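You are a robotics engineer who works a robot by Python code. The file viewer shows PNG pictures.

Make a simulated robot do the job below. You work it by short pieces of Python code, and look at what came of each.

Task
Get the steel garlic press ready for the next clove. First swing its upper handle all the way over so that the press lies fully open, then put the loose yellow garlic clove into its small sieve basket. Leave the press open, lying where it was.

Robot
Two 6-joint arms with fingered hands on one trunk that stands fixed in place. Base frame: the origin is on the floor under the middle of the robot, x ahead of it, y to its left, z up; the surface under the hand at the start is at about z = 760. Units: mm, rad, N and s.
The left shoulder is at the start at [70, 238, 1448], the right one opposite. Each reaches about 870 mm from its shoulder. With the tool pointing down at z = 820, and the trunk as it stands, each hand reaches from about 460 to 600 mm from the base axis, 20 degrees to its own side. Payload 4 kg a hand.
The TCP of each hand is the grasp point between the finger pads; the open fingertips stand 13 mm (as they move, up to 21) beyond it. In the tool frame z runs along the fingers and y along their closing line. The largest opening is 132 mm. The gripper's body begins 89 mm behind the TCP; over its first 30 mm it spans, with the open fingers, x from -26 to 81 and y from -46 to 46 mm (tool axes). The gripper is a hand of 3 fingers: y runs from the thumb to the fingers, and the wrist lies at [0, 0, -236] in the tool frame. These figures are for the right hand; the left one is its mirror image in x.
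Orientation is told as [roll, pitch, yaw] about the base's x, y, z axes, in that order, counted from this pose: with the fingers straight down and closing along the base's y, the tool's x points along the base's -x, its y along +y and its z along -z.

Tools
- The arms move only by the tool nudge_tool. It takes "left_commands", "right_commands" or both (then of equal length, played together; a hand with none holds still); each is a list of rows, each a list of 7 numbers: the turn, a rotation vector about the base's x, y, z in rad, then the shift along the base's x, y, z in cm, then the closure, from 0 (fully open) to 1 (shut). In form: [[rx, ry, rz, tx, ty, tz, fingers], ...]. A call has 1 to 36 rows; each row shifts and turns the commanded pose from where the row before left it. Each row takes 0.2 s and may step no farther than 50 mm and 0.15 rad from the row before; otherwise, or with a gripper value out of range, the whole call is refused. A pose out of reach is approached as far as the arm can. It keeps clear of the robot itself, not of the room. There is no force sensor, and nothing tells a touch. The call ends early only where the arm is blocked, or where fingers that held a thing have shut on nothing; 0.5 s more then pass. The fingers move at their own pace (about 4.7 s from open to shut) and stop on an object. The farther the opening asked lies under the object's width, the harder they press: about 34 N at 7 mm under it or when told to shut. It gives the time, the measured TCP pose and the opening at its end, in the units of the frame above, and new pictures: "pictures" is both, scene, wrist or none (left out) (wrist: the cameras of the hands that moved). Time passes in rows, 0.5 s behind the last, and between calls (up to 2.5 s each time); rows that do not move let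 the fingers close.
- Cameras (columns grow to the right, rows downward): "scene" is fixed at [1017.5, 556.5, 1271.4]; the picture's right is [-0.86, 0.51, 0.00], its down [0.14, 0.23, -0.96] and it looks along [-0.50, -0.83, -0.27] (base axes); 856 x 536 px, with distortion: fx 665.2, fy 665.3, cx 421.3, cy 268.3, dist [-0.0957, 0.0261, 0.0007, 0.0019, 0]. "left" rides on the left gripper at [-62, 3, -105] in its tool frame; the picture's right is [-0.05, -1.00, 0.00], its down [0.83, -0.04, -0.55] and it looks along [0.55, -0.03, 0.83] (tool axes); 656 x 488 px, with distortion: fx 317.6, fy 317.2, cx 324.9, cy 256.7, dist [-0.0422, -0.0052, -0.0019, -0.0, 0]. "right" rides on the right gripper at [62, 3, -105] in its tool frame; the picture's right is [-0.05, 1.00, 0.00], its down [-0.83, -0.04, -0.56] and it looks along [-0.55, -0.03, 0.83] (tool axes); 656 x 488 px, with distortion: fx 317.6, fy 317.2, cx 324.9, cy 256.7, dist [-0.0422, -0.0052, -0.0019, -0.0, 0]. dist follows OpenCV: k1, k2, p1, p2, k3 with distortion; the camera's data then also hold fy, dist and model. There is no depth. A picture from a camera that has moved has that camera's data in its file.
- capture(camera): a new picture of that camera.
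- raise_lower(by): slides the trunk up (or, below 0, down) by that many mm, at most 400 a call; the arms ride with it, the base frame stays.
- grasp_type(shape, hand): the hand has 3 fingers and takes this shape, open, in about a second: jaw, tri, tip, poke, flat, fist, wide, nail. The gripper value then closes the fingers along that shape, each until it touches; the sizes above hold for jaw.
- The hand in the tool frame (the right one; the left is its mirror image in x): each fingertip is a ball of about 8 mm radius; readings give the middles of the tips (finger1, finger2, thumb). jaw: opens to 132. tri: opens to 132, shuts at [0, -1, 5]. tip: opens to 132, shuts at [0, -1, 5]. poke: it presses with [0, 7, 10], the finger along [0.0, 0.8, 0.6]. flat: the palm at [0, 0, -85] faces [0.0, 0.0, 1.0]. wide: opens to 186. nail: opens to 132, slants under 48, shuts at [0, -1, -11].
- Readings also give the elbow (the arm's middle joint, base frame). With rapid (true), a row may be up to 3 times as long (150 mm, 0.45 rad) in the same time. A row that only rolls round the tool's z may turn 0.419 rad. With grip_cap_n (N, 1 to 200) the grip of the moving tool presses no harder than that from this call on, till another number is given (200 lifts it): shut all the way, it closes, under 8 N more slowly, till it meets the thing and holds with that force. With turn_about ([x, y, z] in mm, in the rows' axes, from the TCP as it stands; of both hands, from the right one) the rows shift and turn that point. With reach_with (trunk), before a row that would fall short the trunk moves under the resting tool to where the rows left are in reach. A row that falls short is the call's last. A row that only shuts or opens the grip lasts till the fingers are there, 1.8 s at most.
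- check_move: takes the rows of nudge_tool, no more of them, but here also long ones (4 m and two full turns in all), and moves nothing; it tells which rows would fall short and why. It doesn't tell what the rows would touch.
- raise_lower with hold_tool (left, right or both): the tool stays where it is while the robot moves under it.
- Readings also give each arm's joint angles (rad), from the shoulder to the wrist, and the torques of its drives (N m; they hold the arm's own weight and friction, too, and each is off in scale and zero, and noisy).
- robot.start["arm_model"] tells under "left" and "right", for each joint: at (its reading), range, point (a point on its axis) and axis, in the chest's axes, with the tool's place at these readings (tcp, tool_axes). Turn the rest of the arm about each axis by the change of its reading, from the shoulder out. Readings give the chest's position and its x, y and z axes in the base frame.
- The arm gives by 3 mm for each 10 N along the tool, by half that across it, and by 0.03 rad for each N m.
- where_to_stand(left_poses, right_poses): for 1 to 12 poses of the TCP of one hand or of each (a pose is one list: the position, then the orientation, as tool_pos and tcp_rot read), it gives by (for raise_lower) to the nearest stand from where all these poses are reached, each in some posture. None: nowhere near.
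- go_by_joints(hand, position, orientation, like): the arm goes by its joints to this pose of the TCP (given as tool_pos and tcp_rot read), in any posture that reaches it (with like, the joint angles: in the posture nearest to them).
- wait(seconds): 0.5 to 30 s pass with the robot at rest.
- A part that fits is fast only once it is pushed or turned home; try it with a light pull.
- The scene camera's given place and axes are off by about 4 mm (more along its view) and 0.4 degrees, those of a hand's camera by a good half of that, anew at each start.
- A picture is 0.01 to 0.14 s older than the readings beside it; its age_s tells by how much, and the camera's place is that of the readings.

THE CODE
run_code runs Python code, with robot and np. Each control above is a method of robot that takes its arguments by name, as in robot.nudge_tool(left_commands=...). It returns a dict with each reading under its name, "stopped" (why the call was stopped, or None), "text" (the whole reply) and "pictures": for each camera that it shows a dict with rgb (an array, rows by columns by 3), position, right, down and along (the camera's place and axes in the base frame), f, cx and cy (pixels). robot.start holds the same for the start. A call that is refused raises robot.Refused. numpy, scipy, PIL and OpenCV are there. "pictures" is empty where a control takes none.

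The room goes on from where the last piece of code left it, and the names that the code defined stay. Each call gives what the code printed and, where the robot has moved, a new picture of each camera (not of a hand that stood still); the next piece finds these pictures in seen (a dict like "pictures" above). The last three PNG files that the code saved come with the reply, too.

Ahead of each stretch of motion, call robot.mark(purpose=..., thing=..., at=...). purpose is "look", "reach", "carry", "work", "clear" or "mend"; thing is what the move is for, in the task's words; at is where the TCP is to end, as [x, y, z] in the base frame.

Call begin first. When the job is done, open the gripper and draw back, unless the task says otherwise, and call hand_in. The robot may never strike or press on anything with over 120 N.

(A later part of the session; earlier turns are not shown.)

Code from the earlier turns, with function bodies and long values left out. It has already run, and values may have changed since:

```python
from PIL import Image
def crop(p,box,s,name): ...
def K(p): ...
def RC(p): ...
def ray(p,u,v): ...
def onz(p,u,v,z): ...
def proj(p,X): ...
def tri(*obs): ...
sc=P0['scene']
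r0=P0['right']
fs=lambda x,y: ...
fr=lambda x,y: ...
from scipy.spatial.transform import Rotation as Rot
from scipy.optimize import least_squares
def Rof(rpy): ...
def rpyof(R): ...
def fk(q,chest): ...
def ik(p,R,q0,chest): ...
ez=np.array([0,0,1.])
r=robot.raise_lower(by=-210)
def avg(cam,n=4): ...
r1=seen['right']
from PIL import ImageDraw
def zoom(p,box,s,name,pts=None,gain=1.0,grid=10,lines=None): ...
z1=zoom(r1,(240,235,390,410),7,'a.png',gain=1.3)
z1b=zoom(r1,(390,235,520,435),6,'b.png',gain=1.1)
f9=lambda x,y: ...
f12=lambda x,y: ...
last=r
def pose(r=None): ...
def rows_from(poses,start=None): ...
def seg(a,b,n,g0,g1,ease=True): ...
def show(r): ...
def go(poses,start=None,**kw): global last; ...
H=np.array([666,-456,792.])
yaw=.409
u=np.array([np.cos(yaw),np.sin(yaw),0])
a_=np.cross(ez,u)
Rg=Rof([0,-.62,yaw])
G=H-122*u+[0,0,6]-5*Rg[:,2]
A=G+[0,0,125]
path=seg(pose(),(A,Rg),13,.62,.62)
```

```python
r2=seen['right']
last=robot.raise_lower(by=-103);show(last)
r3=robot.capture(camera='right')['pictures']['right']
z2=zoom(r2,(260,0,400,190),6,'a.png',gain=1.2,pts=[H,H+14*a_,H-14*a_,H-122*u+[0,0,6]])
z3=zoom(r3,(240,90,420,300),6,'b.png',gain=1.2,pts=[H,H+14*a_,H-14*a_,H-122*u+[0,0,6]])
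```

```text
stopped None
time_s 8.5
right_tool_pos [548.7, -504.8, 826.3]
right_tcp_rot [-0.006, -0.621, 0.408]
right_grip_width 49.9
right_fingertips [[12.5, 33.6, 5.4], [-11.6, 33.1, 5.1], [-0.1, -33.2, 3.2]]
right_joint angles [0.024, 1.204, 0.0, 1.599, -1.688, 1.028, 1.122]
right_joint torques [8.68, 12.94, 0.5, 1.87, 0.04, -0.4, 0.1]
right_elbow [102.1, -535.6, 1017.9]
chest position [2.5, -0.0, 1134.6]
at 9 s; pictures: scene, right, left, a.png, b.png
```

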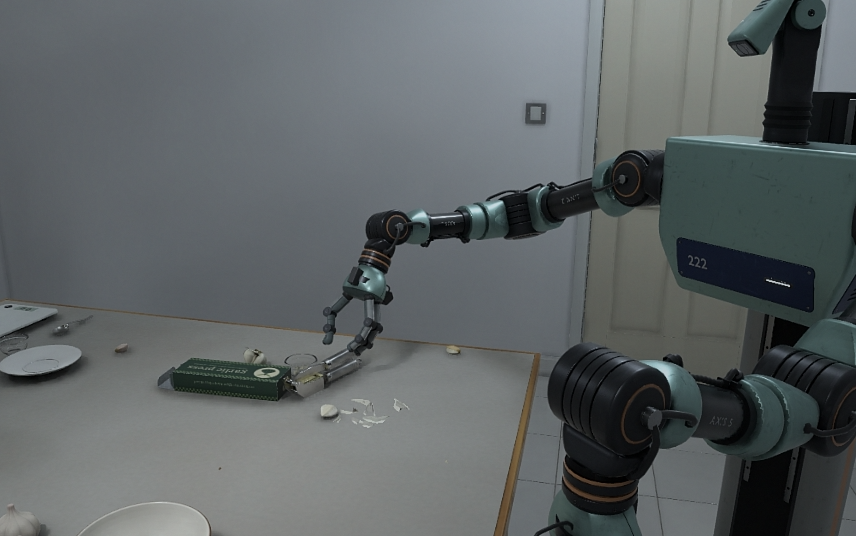

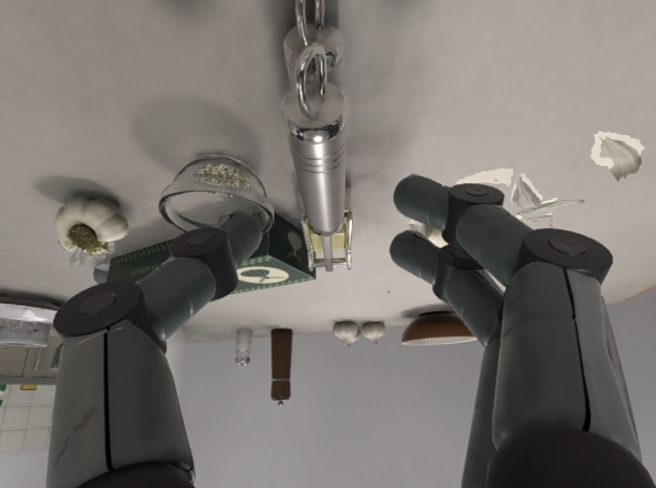

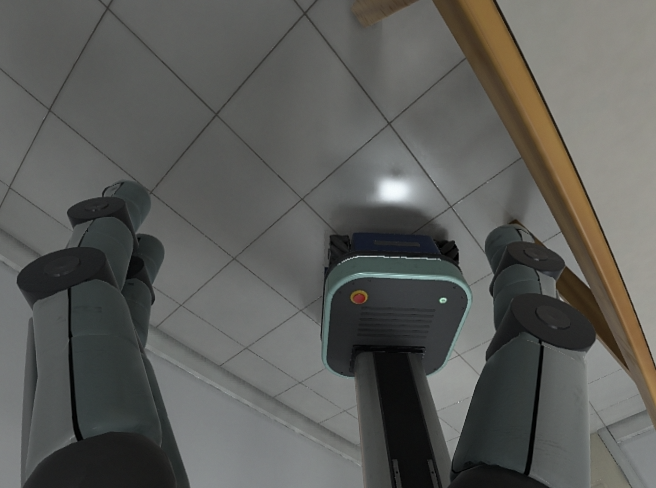

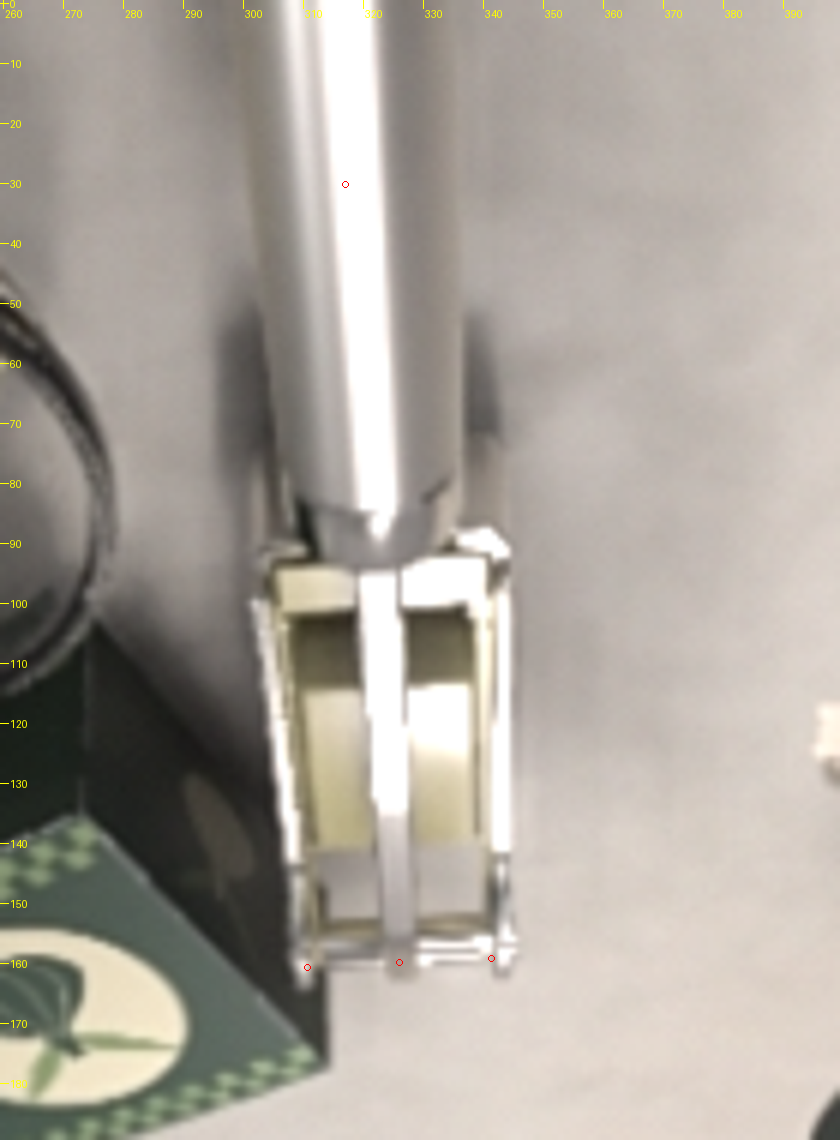

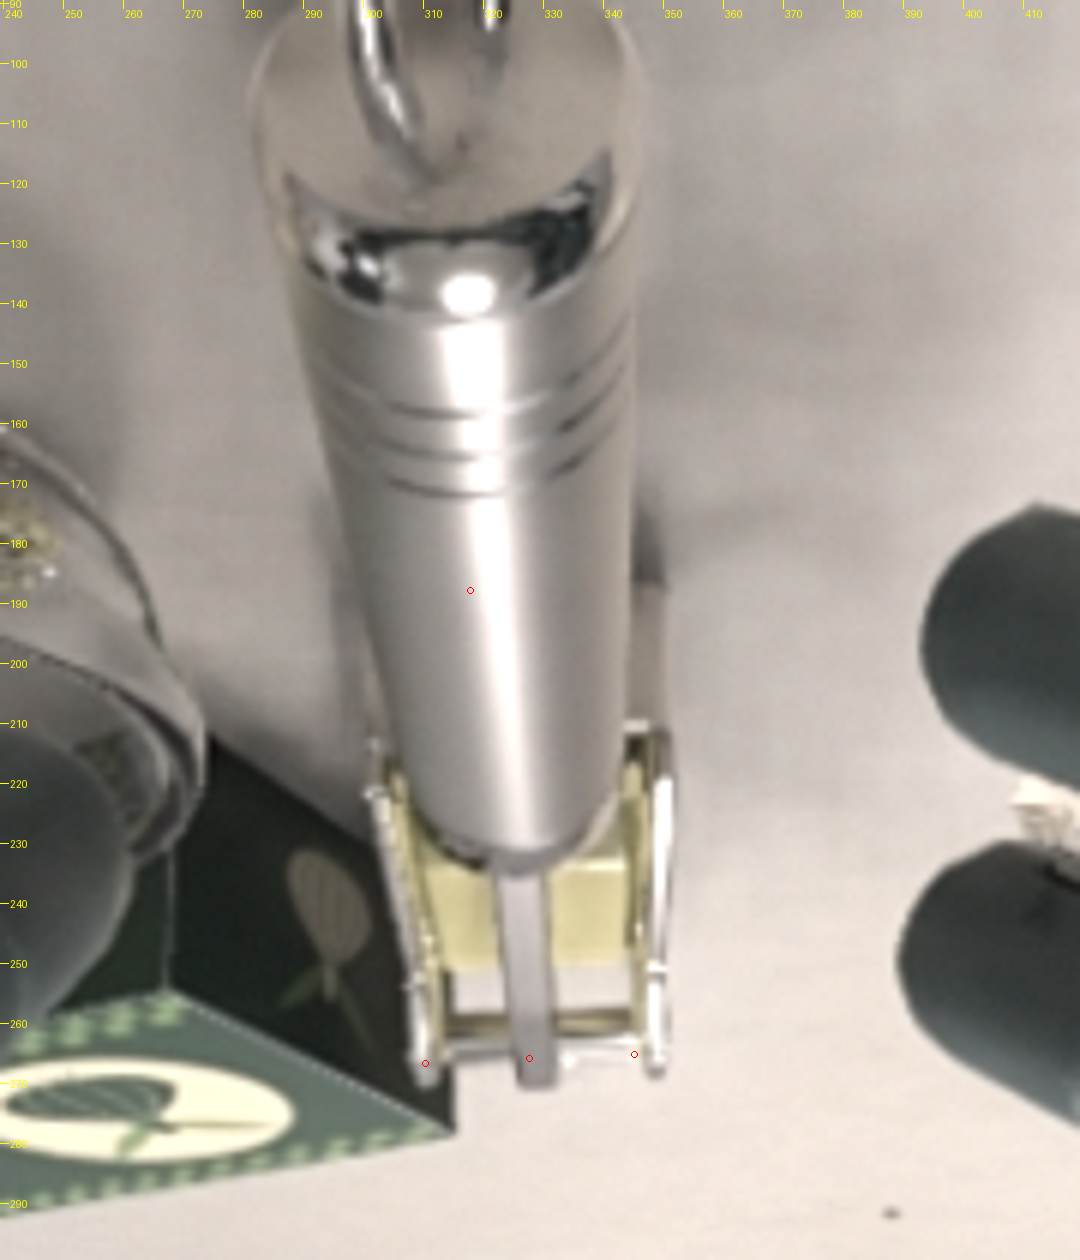

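```python
print('speck',tri(fr(1017,883),z1b(400,1134),z3(891,1213),(r2,383,229.5)))
print('box top',tri(fr(620,680),z1(795,1125),z2(330,1068),z3(456,1133)))
print('box top2',tri(fr(477,588),z1(488,975),z2(83,815),z3(170,988)))
print('box bot2',tri(fr(475,535),z1(497,815),z2(88,615)))
print('hinge mid',tri(z1(812,1017),z2(400,950),z3(533,1053)))
print('hinge R',tri(f9(752,955),z1(888,992),z2(503,947),z3(657,1049)))
print('hinge L',tri(f9(610,1008),z1(732,1045),z2(302,953),z3(422,1057)))
print('loop up',tri(f9(222,192),z1(255,285),(r3,311,78)))
print('upper end',tri(f9(262,268),z1(308,365),(r3,314,110)))
# cylinder fit from silhouettes
sil=[z2(230,20),z2(250,280),z2(275,460),z2(462,20),z2(463,290),z2(462,450),z3(283,260),z3(325,450),z3(375,660),z3(638,260),z3(636,450),z3(628,680),z1(265,420),z1(400,590),z1(530,745)]
def res(x):
    A=H-150*u+x[0]*a_+x[1]*ez;B=H-80*u+x[2]*a_+x[3]*ez;d=(B-A)/np.linalg.norm(B-A);o=[]
    for s in sil:
        c,v=ray(*s);n=np.cross(d,v);o.append(abs((A-c)@n)/np.linalg.norm(n)-x[4])
    return o
f=least_squares(res,[0,8,0,3,8]);print(f.x,f.fun)
p,R=pose();tips=p+np.array(last['right_fingertips'])@R.T
zoom(r3,(180,0,480,300),4,'a.png',gain=1.2,pts=tips,grid=20)
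```

```text
speck (array([ 837.82, -292.16,  760.05]), [0.6, 1.0, 0.6, 0.6])
box top (array([ 690.38, -458.72,  796.22]), [1.1, 1.5, 0.5, 1.0])
box top2 (array([ 649.22, -508.03,  794.11]), [0.6, 1.0, 0.9, 0.5])
box bot2 (array([ 650.11, -508.96,  759.21]), [0.8, 1.3, 2.0])
hinge mid (array([ 666.78, -455.31,  790.87]), [1.6, 1.6, 0.1])
hinge R (array([ 659.79, -441.89,  791.94]), [1.7, 1.1, 1.5, 1.6])
hinge L (array([ 672.93, -469.37,  791.08]), [1.0, 2.1, 2.0, 0.6])
loop up (array([ 500.47, -526.22,  801.61]), [1.0, 0.5, 0.5])
upper end (array([ 514.26, -521.26,  799.23]), [1.2, 0.8, 1.6])
[ 1.59  5.83  0.4   0.18 10.14] [ 0.21  0.89  0.28 -0.48 -0.2  -0.17 -0.41 -0.46 -0.8  -0.28  0.28  0.84  0.11  0.33 -0.17]
at 9 s; pictures: a.png
```

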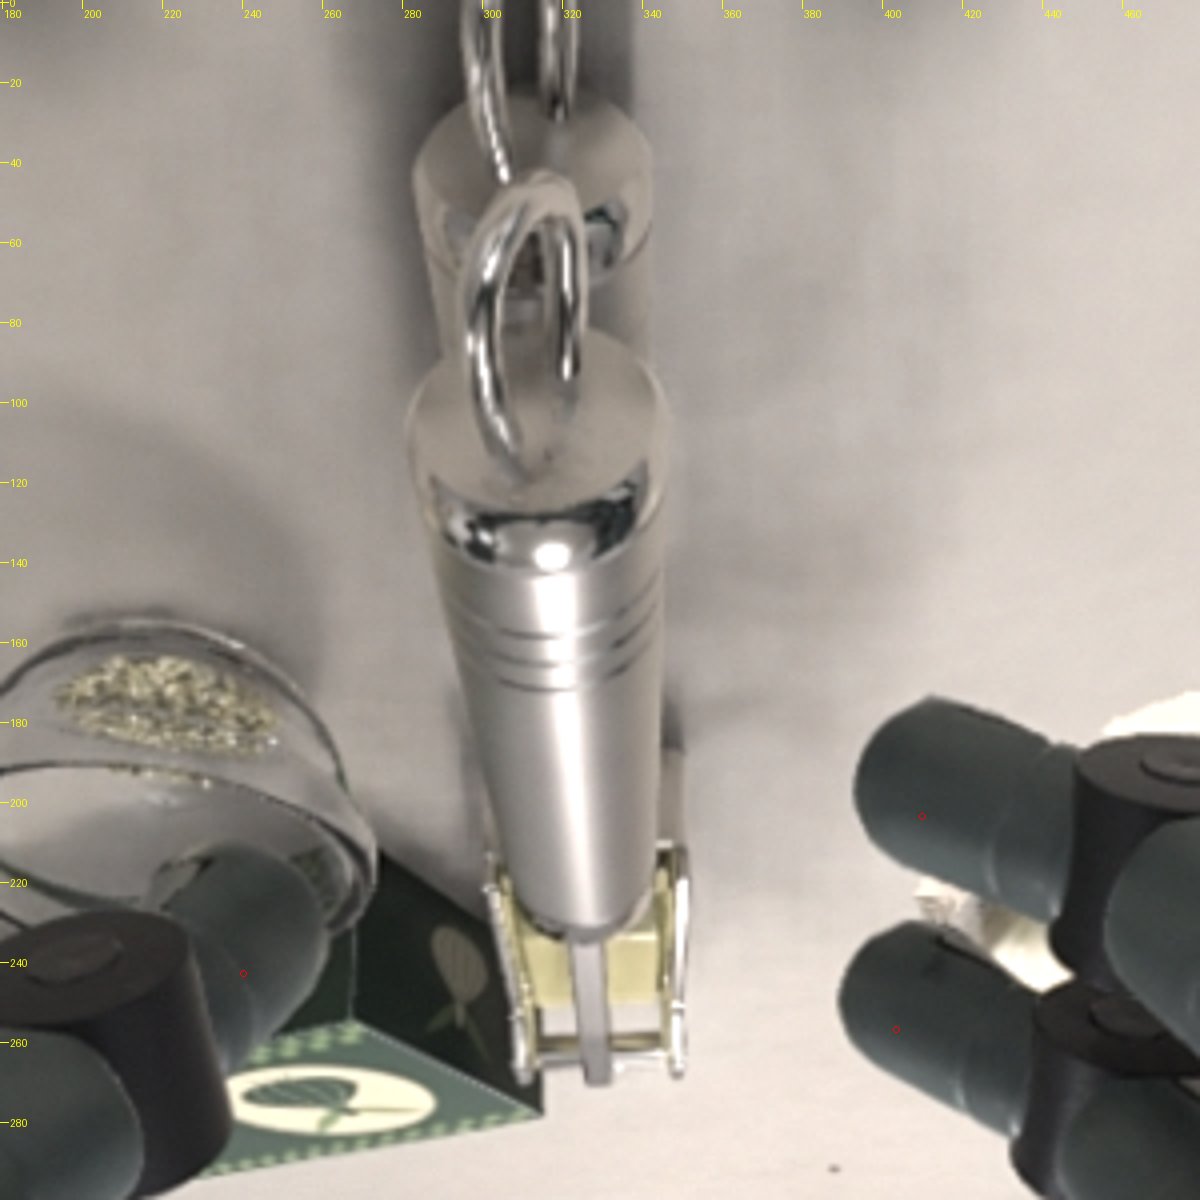

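```python
def ball(p,c,r=8):
    v=c-p['position'];v/=np.linalg.norm(v);e1=np.cross(v,[.3,.5,.8]);e1/=np.linalg.norm(e1);e2=np.cross(v,e1)
    return [c+r*(np.cos(t)*e1+np.sin(t)*e2) for t in np.linspace(0,2*np.pi,30)]
def tipsof(r):
    p,R=pose(r);return p+np.array(r['right_fingertips'])@R.T
zoom(r3,(190,150,470,300),4,'a.png',gain=1.5,lines=[ball(r3,c) for c in tipsof(last)],grid=20)
zoom(r1,(70,150,590,300),3,'b.png',gain=1.5,lines=[ball(r1,c) for c in tipsof(r)],grid=20)
obs=[[fr(1017,883),z1b(400,1134),z3(891,1213),(r2,383,229.5)],
[fr(620,680),z1(795,1125),z2(330,1068),z3(456,1133)],
[fr(477,588),z1(488,975),z2(83,815),z3(170,988)],
[fr(475,535),z1(497,815),z2(88,615)],
[z1(812,1017),z2(400,950),z3(533,1053)],
[f9(222,192),z1(255,285),(r3,311,78)],
[fr(783,335),z1b(76,418),(r2,432.5,73)],
[fr(915,148),z1b(337,115),(r2,540.5,11),(r3,596,132)]]
def adj(p,x):
    q=dict(p);C=RC(p);q['position']=p['position']+C.T@x[:3];C2=Rot.from_rotvec(x[3:6]).as_matrix()@C
    q['right'],q['down'],q['along']=C2;return q
def resb(x):
    o=[]
    for ob in obs:
        ob=[(adj(p,x),a,b) for p,a,b in ob];X,_=tri(*ob)
        for p,a,b in ob:o+=list(proj(p,X)[0]-[a,b])
    return np.r_[np.array(o)/1.2,x[:3]/2.3,x[3:]/.004]
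f=least_squares(resb,np.zeros(6),x_scale=[1,1,1,.002,.002,.002],diff_step=None);print(f.x[:3],f.x[3:]*1000,np.std(resb(np.zeros(6))),np.std(f.fun))
for ob in obs: print(tri(*[(adj(p,f.x),a,b) for p,a,b in ob]))
```

```text
[-0.07  0.69  1.11] [-3.2   0.13 -1.22] 0.7714712855783087 0.614725305909313
(array([ 836.33, -293.29,  759.58]), [0.3, 0.6, 0.5, 0.2])
(array([ 689.04, -459.11,  796.34]), [1.0, 1.1, 0.2, 0.9])
(array([ 647.85, -508.09,  794.53]), [0.6, 0.7, 0.3, 0.4])
(array([ 648.83, -508.97,  759.59]), [0.6, 0.9, 1.3])
(array([ 666.05, -455.64,  790.89]), [1.0, 1.1, 0.1])
(array([ 499.66, -526.04,  802.87]), [0.8, 0.9, 0.5])
(array([ 574.84, -402.69,  763.16]), [0.9, 0.5, 1.0])
(array([ 511.71, -364.29,  761.3 ]), [1.1, 0.3, 0.2, 1.5])
at 9 s; pictures: a.png, b.png
```

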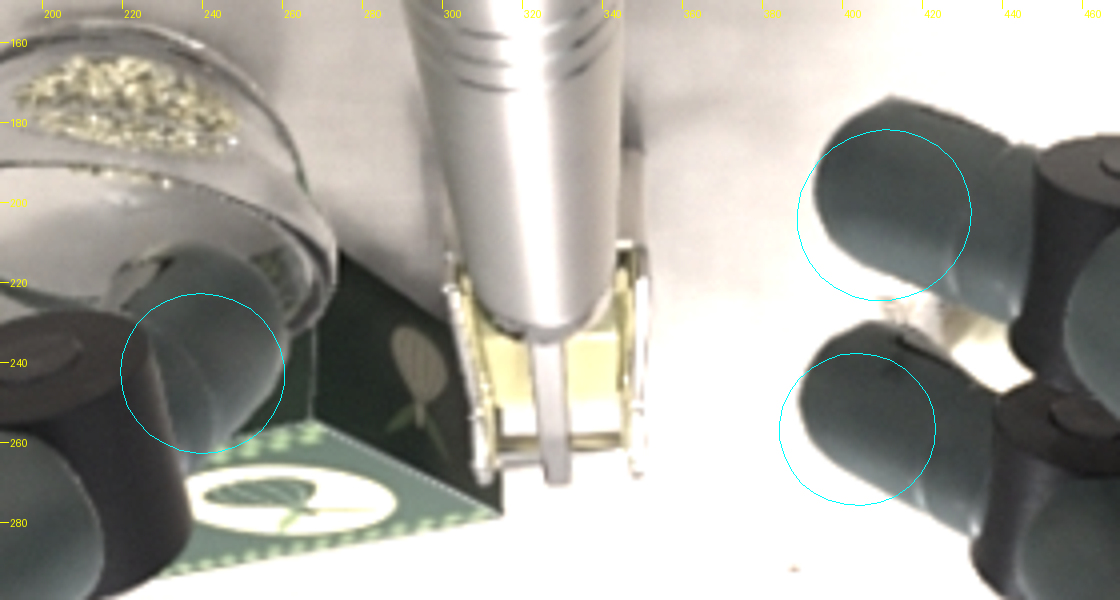

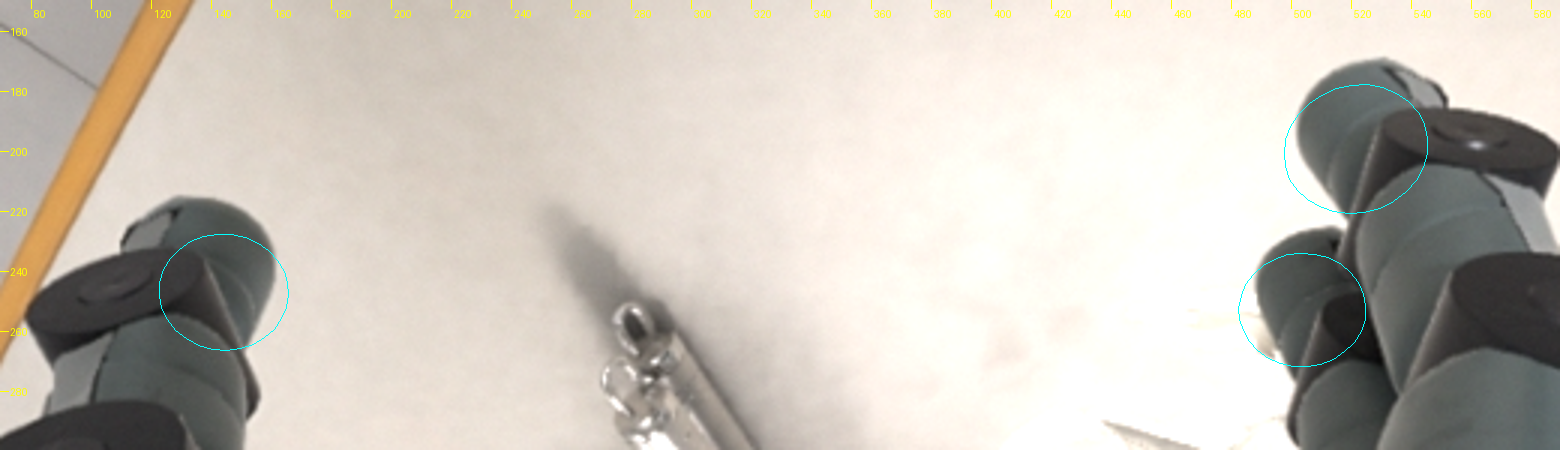

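```python
H=np.array([666.3,-455.4,792.]);yaw=.403
u=np.array([np.cos(yaw),np.sin(yaw),0]);a_=np.cross(ez,u)
Rg=Rof([0,-.62,yaw])
C0=H-120*u+[0,0,5]
G=C0-4.5*Rg[:,2]
robot.mark(purpose="reach",thing="upper handle of the garlic press",at=G.tolist())
path=seg(pose(),(G,Rg),4,.66,.76)+[(G,Rg,1.0)]
go(path,grip_cap_n=3);print(G)
```

```text
stopped None
time_s 10.9
right_tool_pos [552.8, -504.4, 797.6]
right_tcp_rot [0.006, -0.616, 0.403]
right_grip_width 14.2
right_fingertips [[12.4, 14.9, 5.0], [-12.4, 16.2, 6.3], [-0.7, -15.6, 4.6]]
right_joint angles [0.072, 1.096, 0.0, 1.541, -1.766, 1.073, 1.073]
right_joint torques [8.1, 13.3, 0.55, 2.52, 0.26, -0.47, 0.12]
right_elbow [112.1, -522.8, 988.5]
chest position [3.0, -0.1, 1134.6]
[ 553.51 -503.49  800.66]
at 11 s; pictures: scene, right
```

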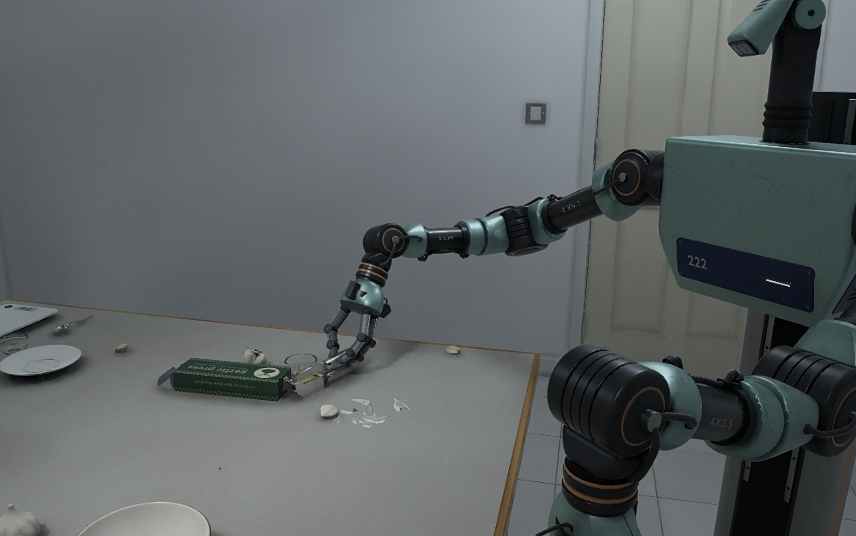

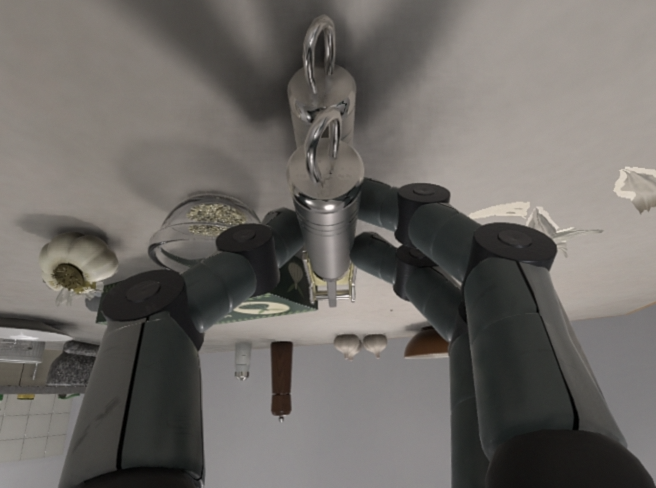

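```python
r4=seen['right'];s4=seen['scene']
off=np.array([-.5,0,4.8])
p,R=pose();C=p+R@off;d=C-H
rad=np.hypot(d@u,d[2]);th0=np.arctan2(d[2],-d@u);lat=d@a_;print(rad,np.degrees(th0),lat)
Rs=R.copy()
def arc(th,rr,dt):
    Q=Rot.from_rotvec(-dt*a_).as_matrix()@Rs
    return (H+lat*a_+rr*(-u*np.cos(th)+ez*np.sin(th))-Q@off,Q,1.0)
ths=th0+(np.radians(52)-th0)*np.array([.04,.12,.23,.36,.49,.62,.75,.88,1])
path=[arc(t,rad-1.0*(i+1)/9,-.10*(i+1)/9) for i,t in enumerate(ths)]
robot.mark(purpose="work",thing="upper handle of the garlic press",at=arc(np.radians(185),rad,.2)[0].tolist())
go(path,grip_cap_n=3);cmd=path[-1][:2];print(cmd[0])
s=robot.capture(camera='scene')['pictures']['scene']
zoom(s,(220,280,400,420),6,'a.png',gain=1.5)
```

```text
120.45892595277864 0.9376428174065234 -0.533337619902597
stopped None
time_s 13.1
right_tool_pos [597.8, -485.3, 891.3]
right_tcp_rot [0.008, -0.519, 0.405]
right_grip_width 13.2
right_fingertips [[12.4, 14.9, 5.0], [-12.4, 16.2, 6.3], [0.4, -14.7, 3.6]]
right_joint angles [0.534, 0.885, 0.0, 1.473, -2.056, 1.573, 1.136]
right_joint torques [11.76, 9.86, 0.47, 4.32, 0.12, -0.5, 0.14]
right_elbow [198.2, -486.3, 974.1]
chest position [2.7, -1.5, 1133.4]
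[ 596.29 -485.86  890.06]
at 13 s; pictures: scene, right, a.png
```

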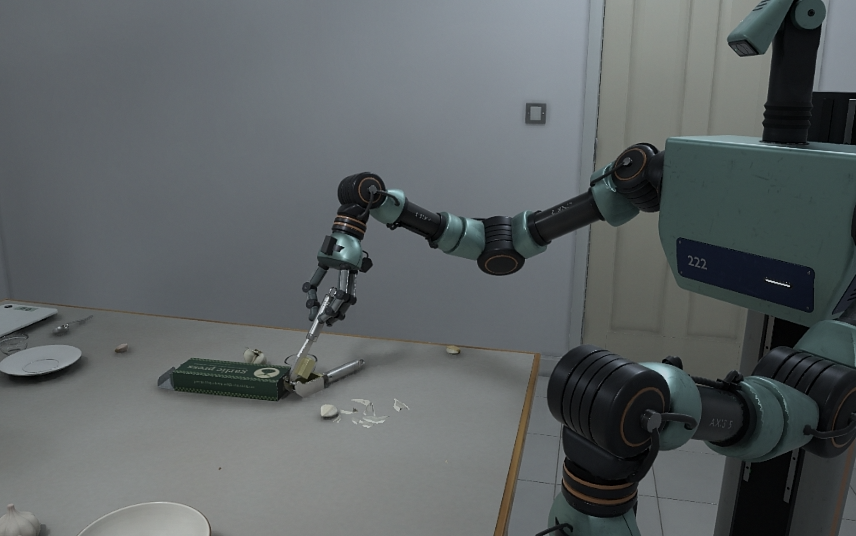

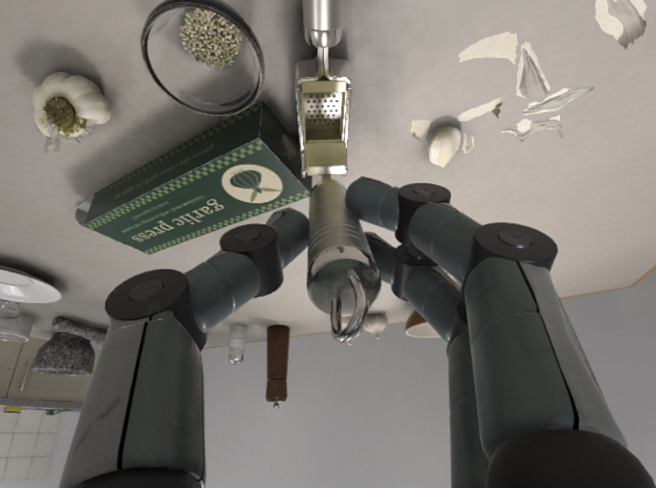

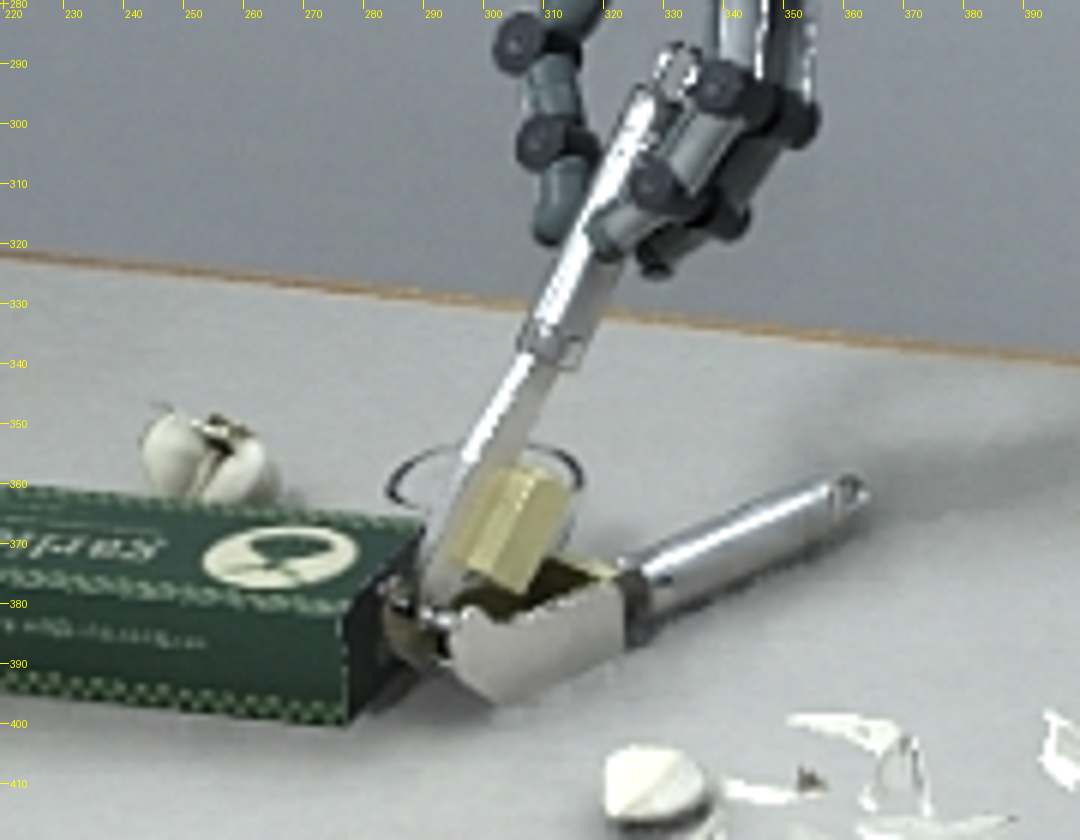

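```python
r5=seen['right'];s5=avg('scene')
def side(ps,box,s,name,gain=1.5):
    ims=[]
    for p in ps: zoom(p,box,s,'/tmp/t.png',gain=gain);ims.append(Image.open('/tmp/t.png').copy())
    W=Image.new('RGB',(ims[0].width,sum(i.height for i in ims)))
    for k,i in enumerate(ims):W.paste(i,(0,k*i.height))
    W.save(name)
side([s4,s5],(265,355,375,405),10,'a.png')
z5=zoom(r5,(270,20,380,200),6,'b.png',gain=1.1)
```

```text
at 13 s; pictures: t.png, a.png, b.png
```

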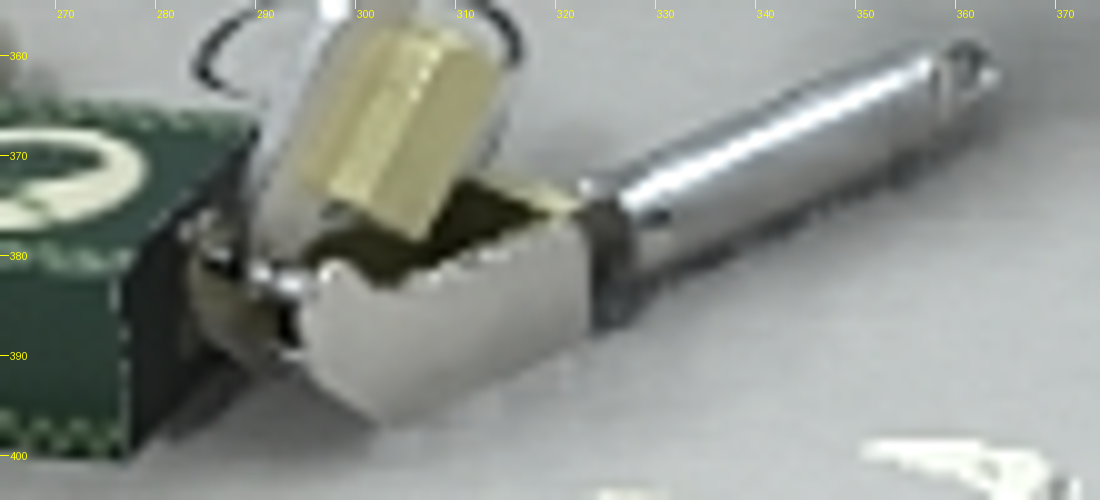

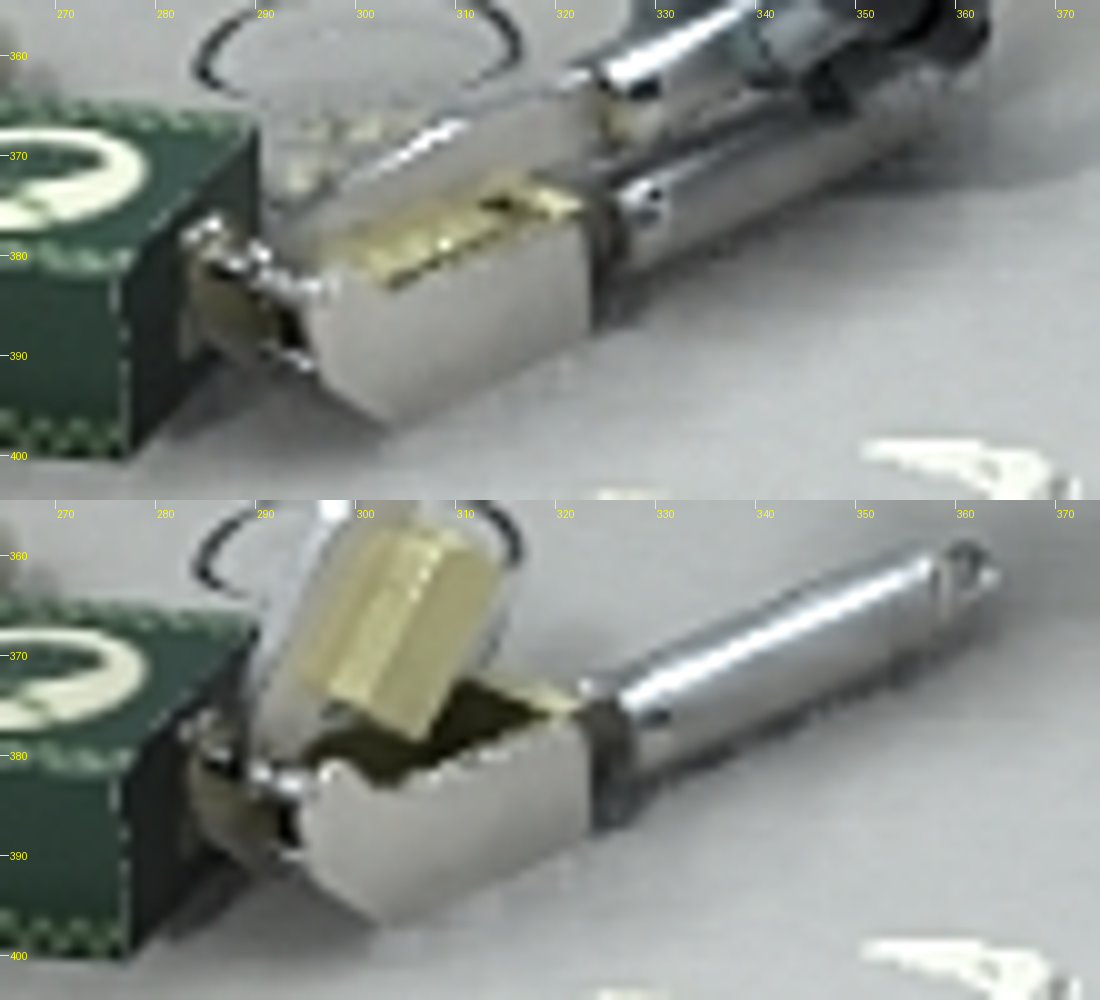

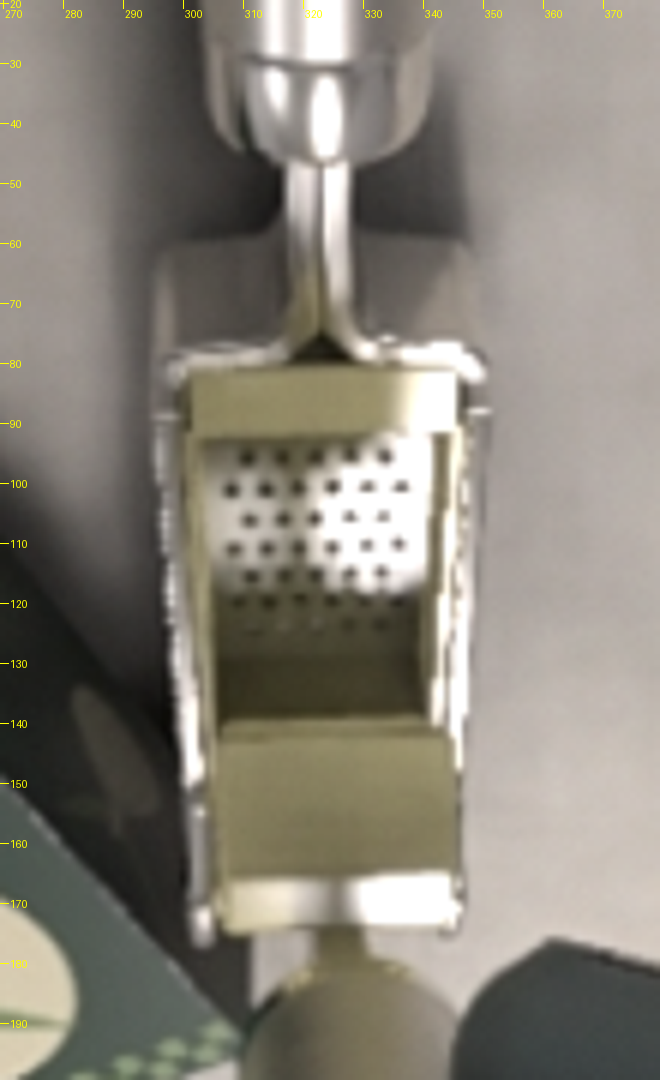

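```python
def side(ps,box,s,name,gain=1.5):
    import io
    ims=[]
    for p in ps: zoom(p,box,s,'t.bmp',gain=gain);ims.append(Image.open('t.bmp').copy())
    W=Image.new('RGB',(ims[0].width,sum(i.height for i in ims)))
    for k,i in enumerate(ims):W.paste(i,(0,k*i.height))
    W.save(name)
def sw(deg):
    return arc(np.radians(deg),rad-np.interp(deg,[52,70,90,120,190],[1,2.5,3,2.5,1.5]),np.interp(deg,[52,95,120,160,190],[-.10,-.12,-.05,.11,.21]))
q=np.array(last['right_joint angles']);ch=np.array(last['chest position'])
for dg in [70,90,120,140,160,175,188]:
    P,Q,_=sw(dg);q,e=ik(P,Q,q,ch);print(dg,P,q,round(e,1))
path=[sw(d) for d in [55,60,67,74,81,88,95,102,109,116,121]]
go(path,start=cmd,grip_cap_n=2.5);cmd=path[-1][:2];print(cmd[0])
s6=robot.capture(camera='scene')['pictures']['scene']
side([s4,s6],(235,330,375,405),8,'a.png')
```

```text
70 [ 626.86 -472.83  906.8 ] [ 0.7   0.74  0.    1.35 -2.23  1.67  1.08] 0.0
90 [ 664.01 -456.99  913.44] [ 0.85  0.61  0.    1.2  -2.39  1.69  1.02] 0.0
120 [ 718.02 -433.96  897.94] [ 0.96  0.5   0.    0.98 -2.48  1.53  0.94] 0.0
140 [ 746.82 -421.68  871.54] [ 0.97  0.45  0.    0.86 -2.46  1.37  0.88] 0.0
160 [ 765.7  -413.63  835.8 ] [ 0.95  0.43  0.    0.74 -2.4   1.19  0.79] 0.0
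175 [ 771.92 -410.98  805.42] [ 0.94  0.42  0.    0.64 -2.33  1.07  0.7 ] 0.0
188 [ 771.32 -411.24  778.36] [ 0.92  0.41  0.    0.57 -2.25  0.98  0.6 ] 0.0
stopped None
time_s 15.7
right_tool_pos [719.6, -432.6, 898.9]
right_tcp_rot [0.004, -0.57, 0.405]
right_grip_width 13.3
right_fingertips [[12.4, 14.9, 5.0], [-12.3, 16.0, 4.8], [0.3, -17.5, 4.7]]
right_joint angles [0.942, 0.501, 0.0, 1.023, -2.473, 1.546, 0.96]
right_joint torques [16.03, 4.74, 0.54, 5.52, 0.25, -0.29, 0.19]
right_elbow [314.7, -391.7, 996.4]
chest position [3.0, -1.2, 1133.3]
[ 719.64 -433.27  896.89]
at 16 s; pictures: scene, right, a.png
```

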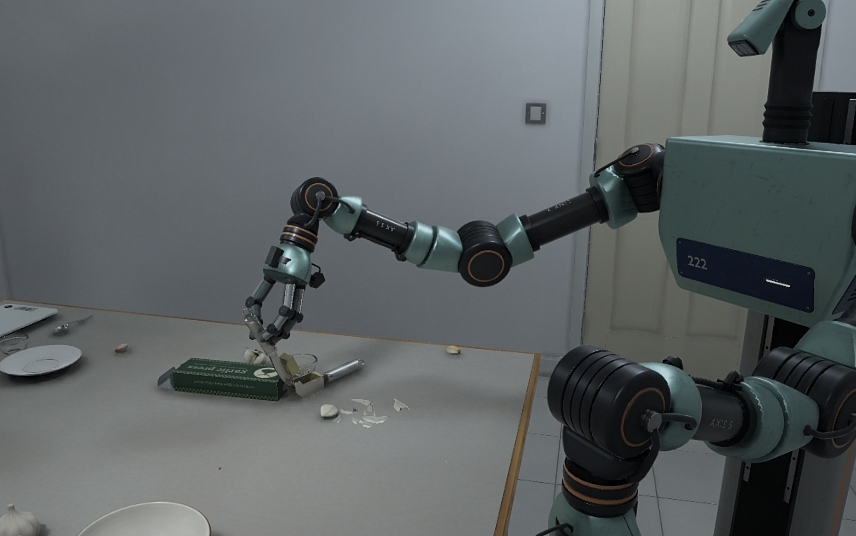

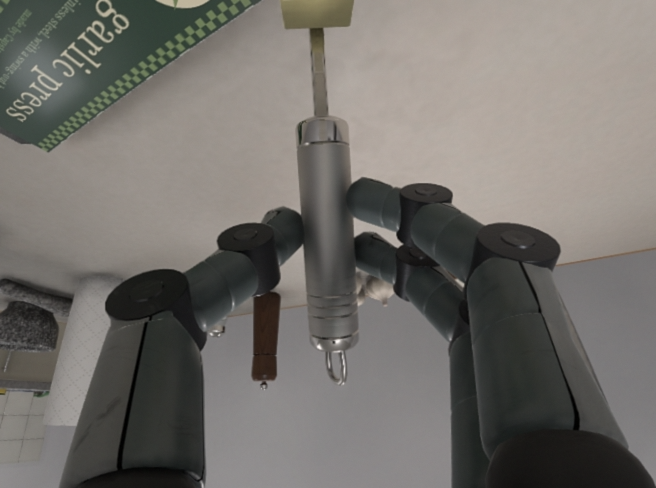

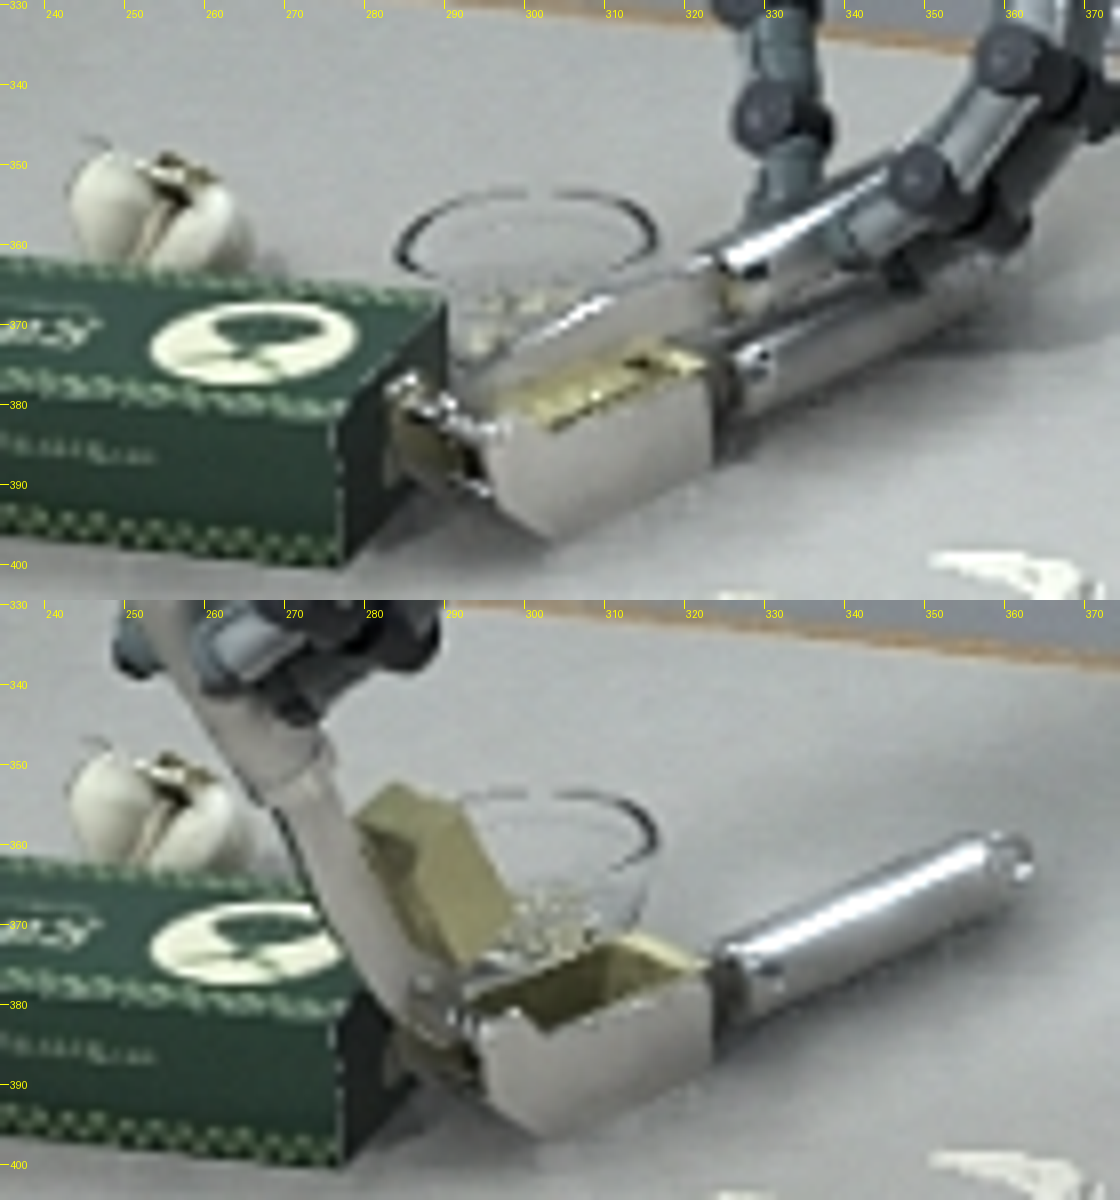

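```python
r6=seen['right']
def sw(deg):
    return arc(np.radians(deg),rad-np.interp(deg,[120,140,190],[2.5,1.8,1.0]),np.interp(deg,[52,95,120,160,190],[-.10,-.12,-.05,.11,.19]))
path=[sw(d) for d in [124,130,137,144,150,155,158]]
go(path,start=cmd,grip_cap_n=3);cmd=path[-1][:2];print(cmd[0])
s7=robot.capture(camera='scene')['pictures']['scene']
side([s5,s7],(175,325,375,415),6,'a.png')
```

```text
stopped stopped in row 7 (right hand): the held thing left the tool; the commanded pose is now the measured one
time_s 17.8
right_tool_pos [764.6, -413.1, 841.3]
right_tcp_rot [0.007, -0.723, 0.4]
right_grip_width 0.0
right_fingertips [[11.9, 8.9, 6.7], [-11.6, 8.7, 5.9], [-0.3, -8.4, 3.3]]
right_joint angles [0.929, 0.44, 0.0, 0.812, -2.4, 1.229, 0.829]
right_joint torques [17.72, 4.43, 0.5, 6.05, 0.25, -0.44, 0.16]
right_elbow [318.7, -375.7, 984.5]
chest position [2.9, -1.3, 1133.4]
[ 764.72 -414.05  839.84]
at 18 s; pictures: scene, right, a.png
```

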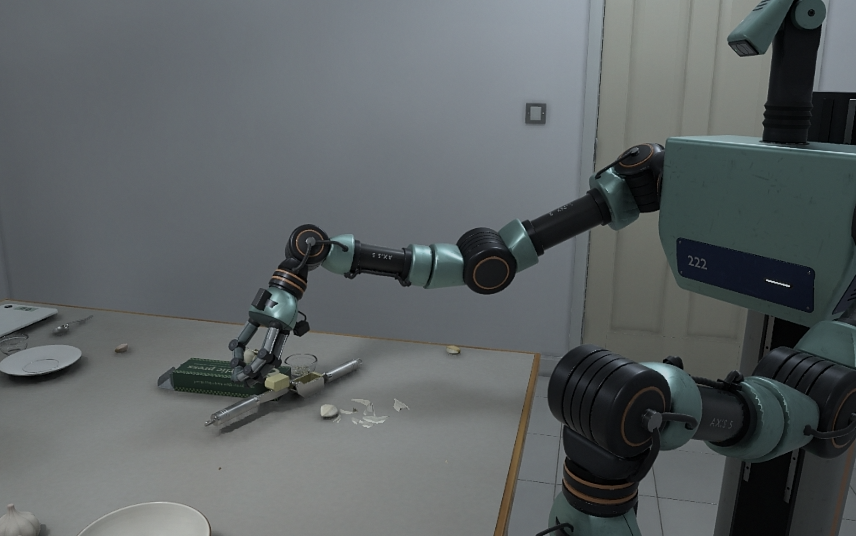

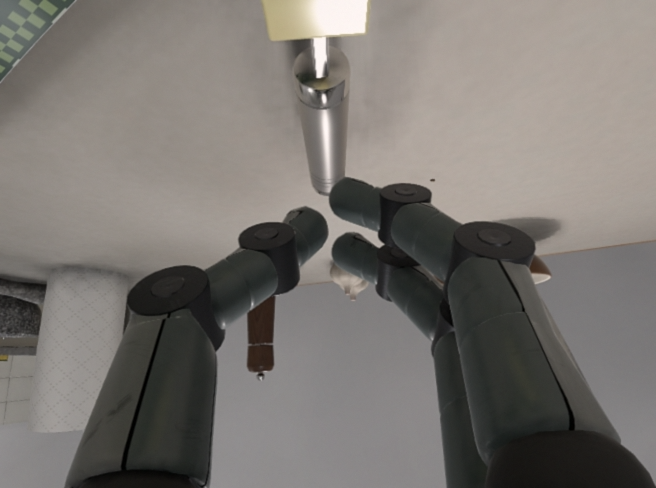

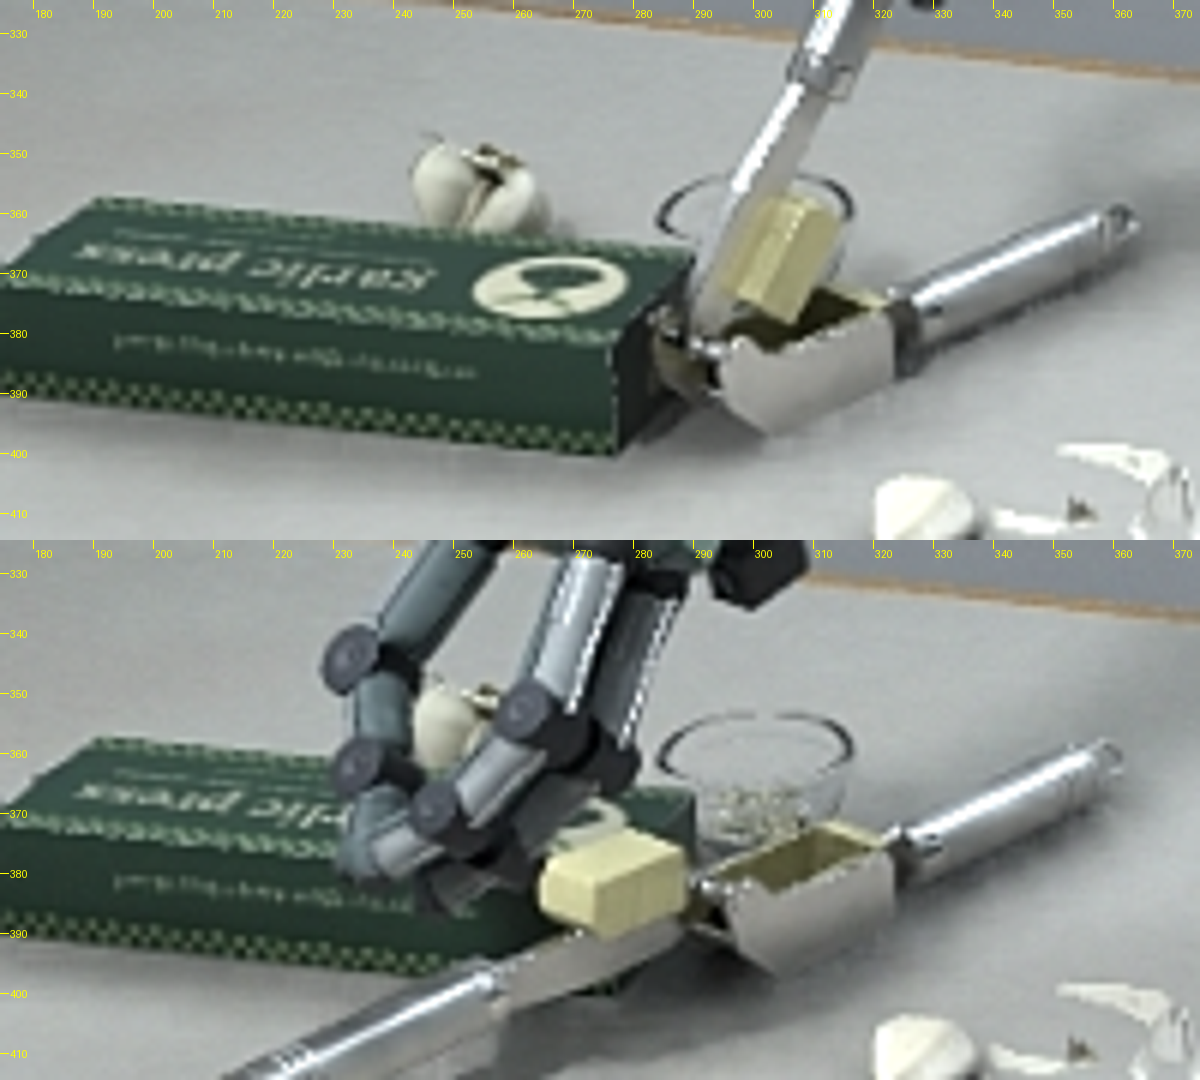

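```python
r7=seen['right'];s7=avg('scene',6)
zs7=zoom(s7,(195,350,375,445),7,'a.png',gain=1.5)
z7=zoom(r7,(250,0,390,210),5,'b.png',gain=1.2)
```

```text
at 18 s; pictures: a.png, b.png
```

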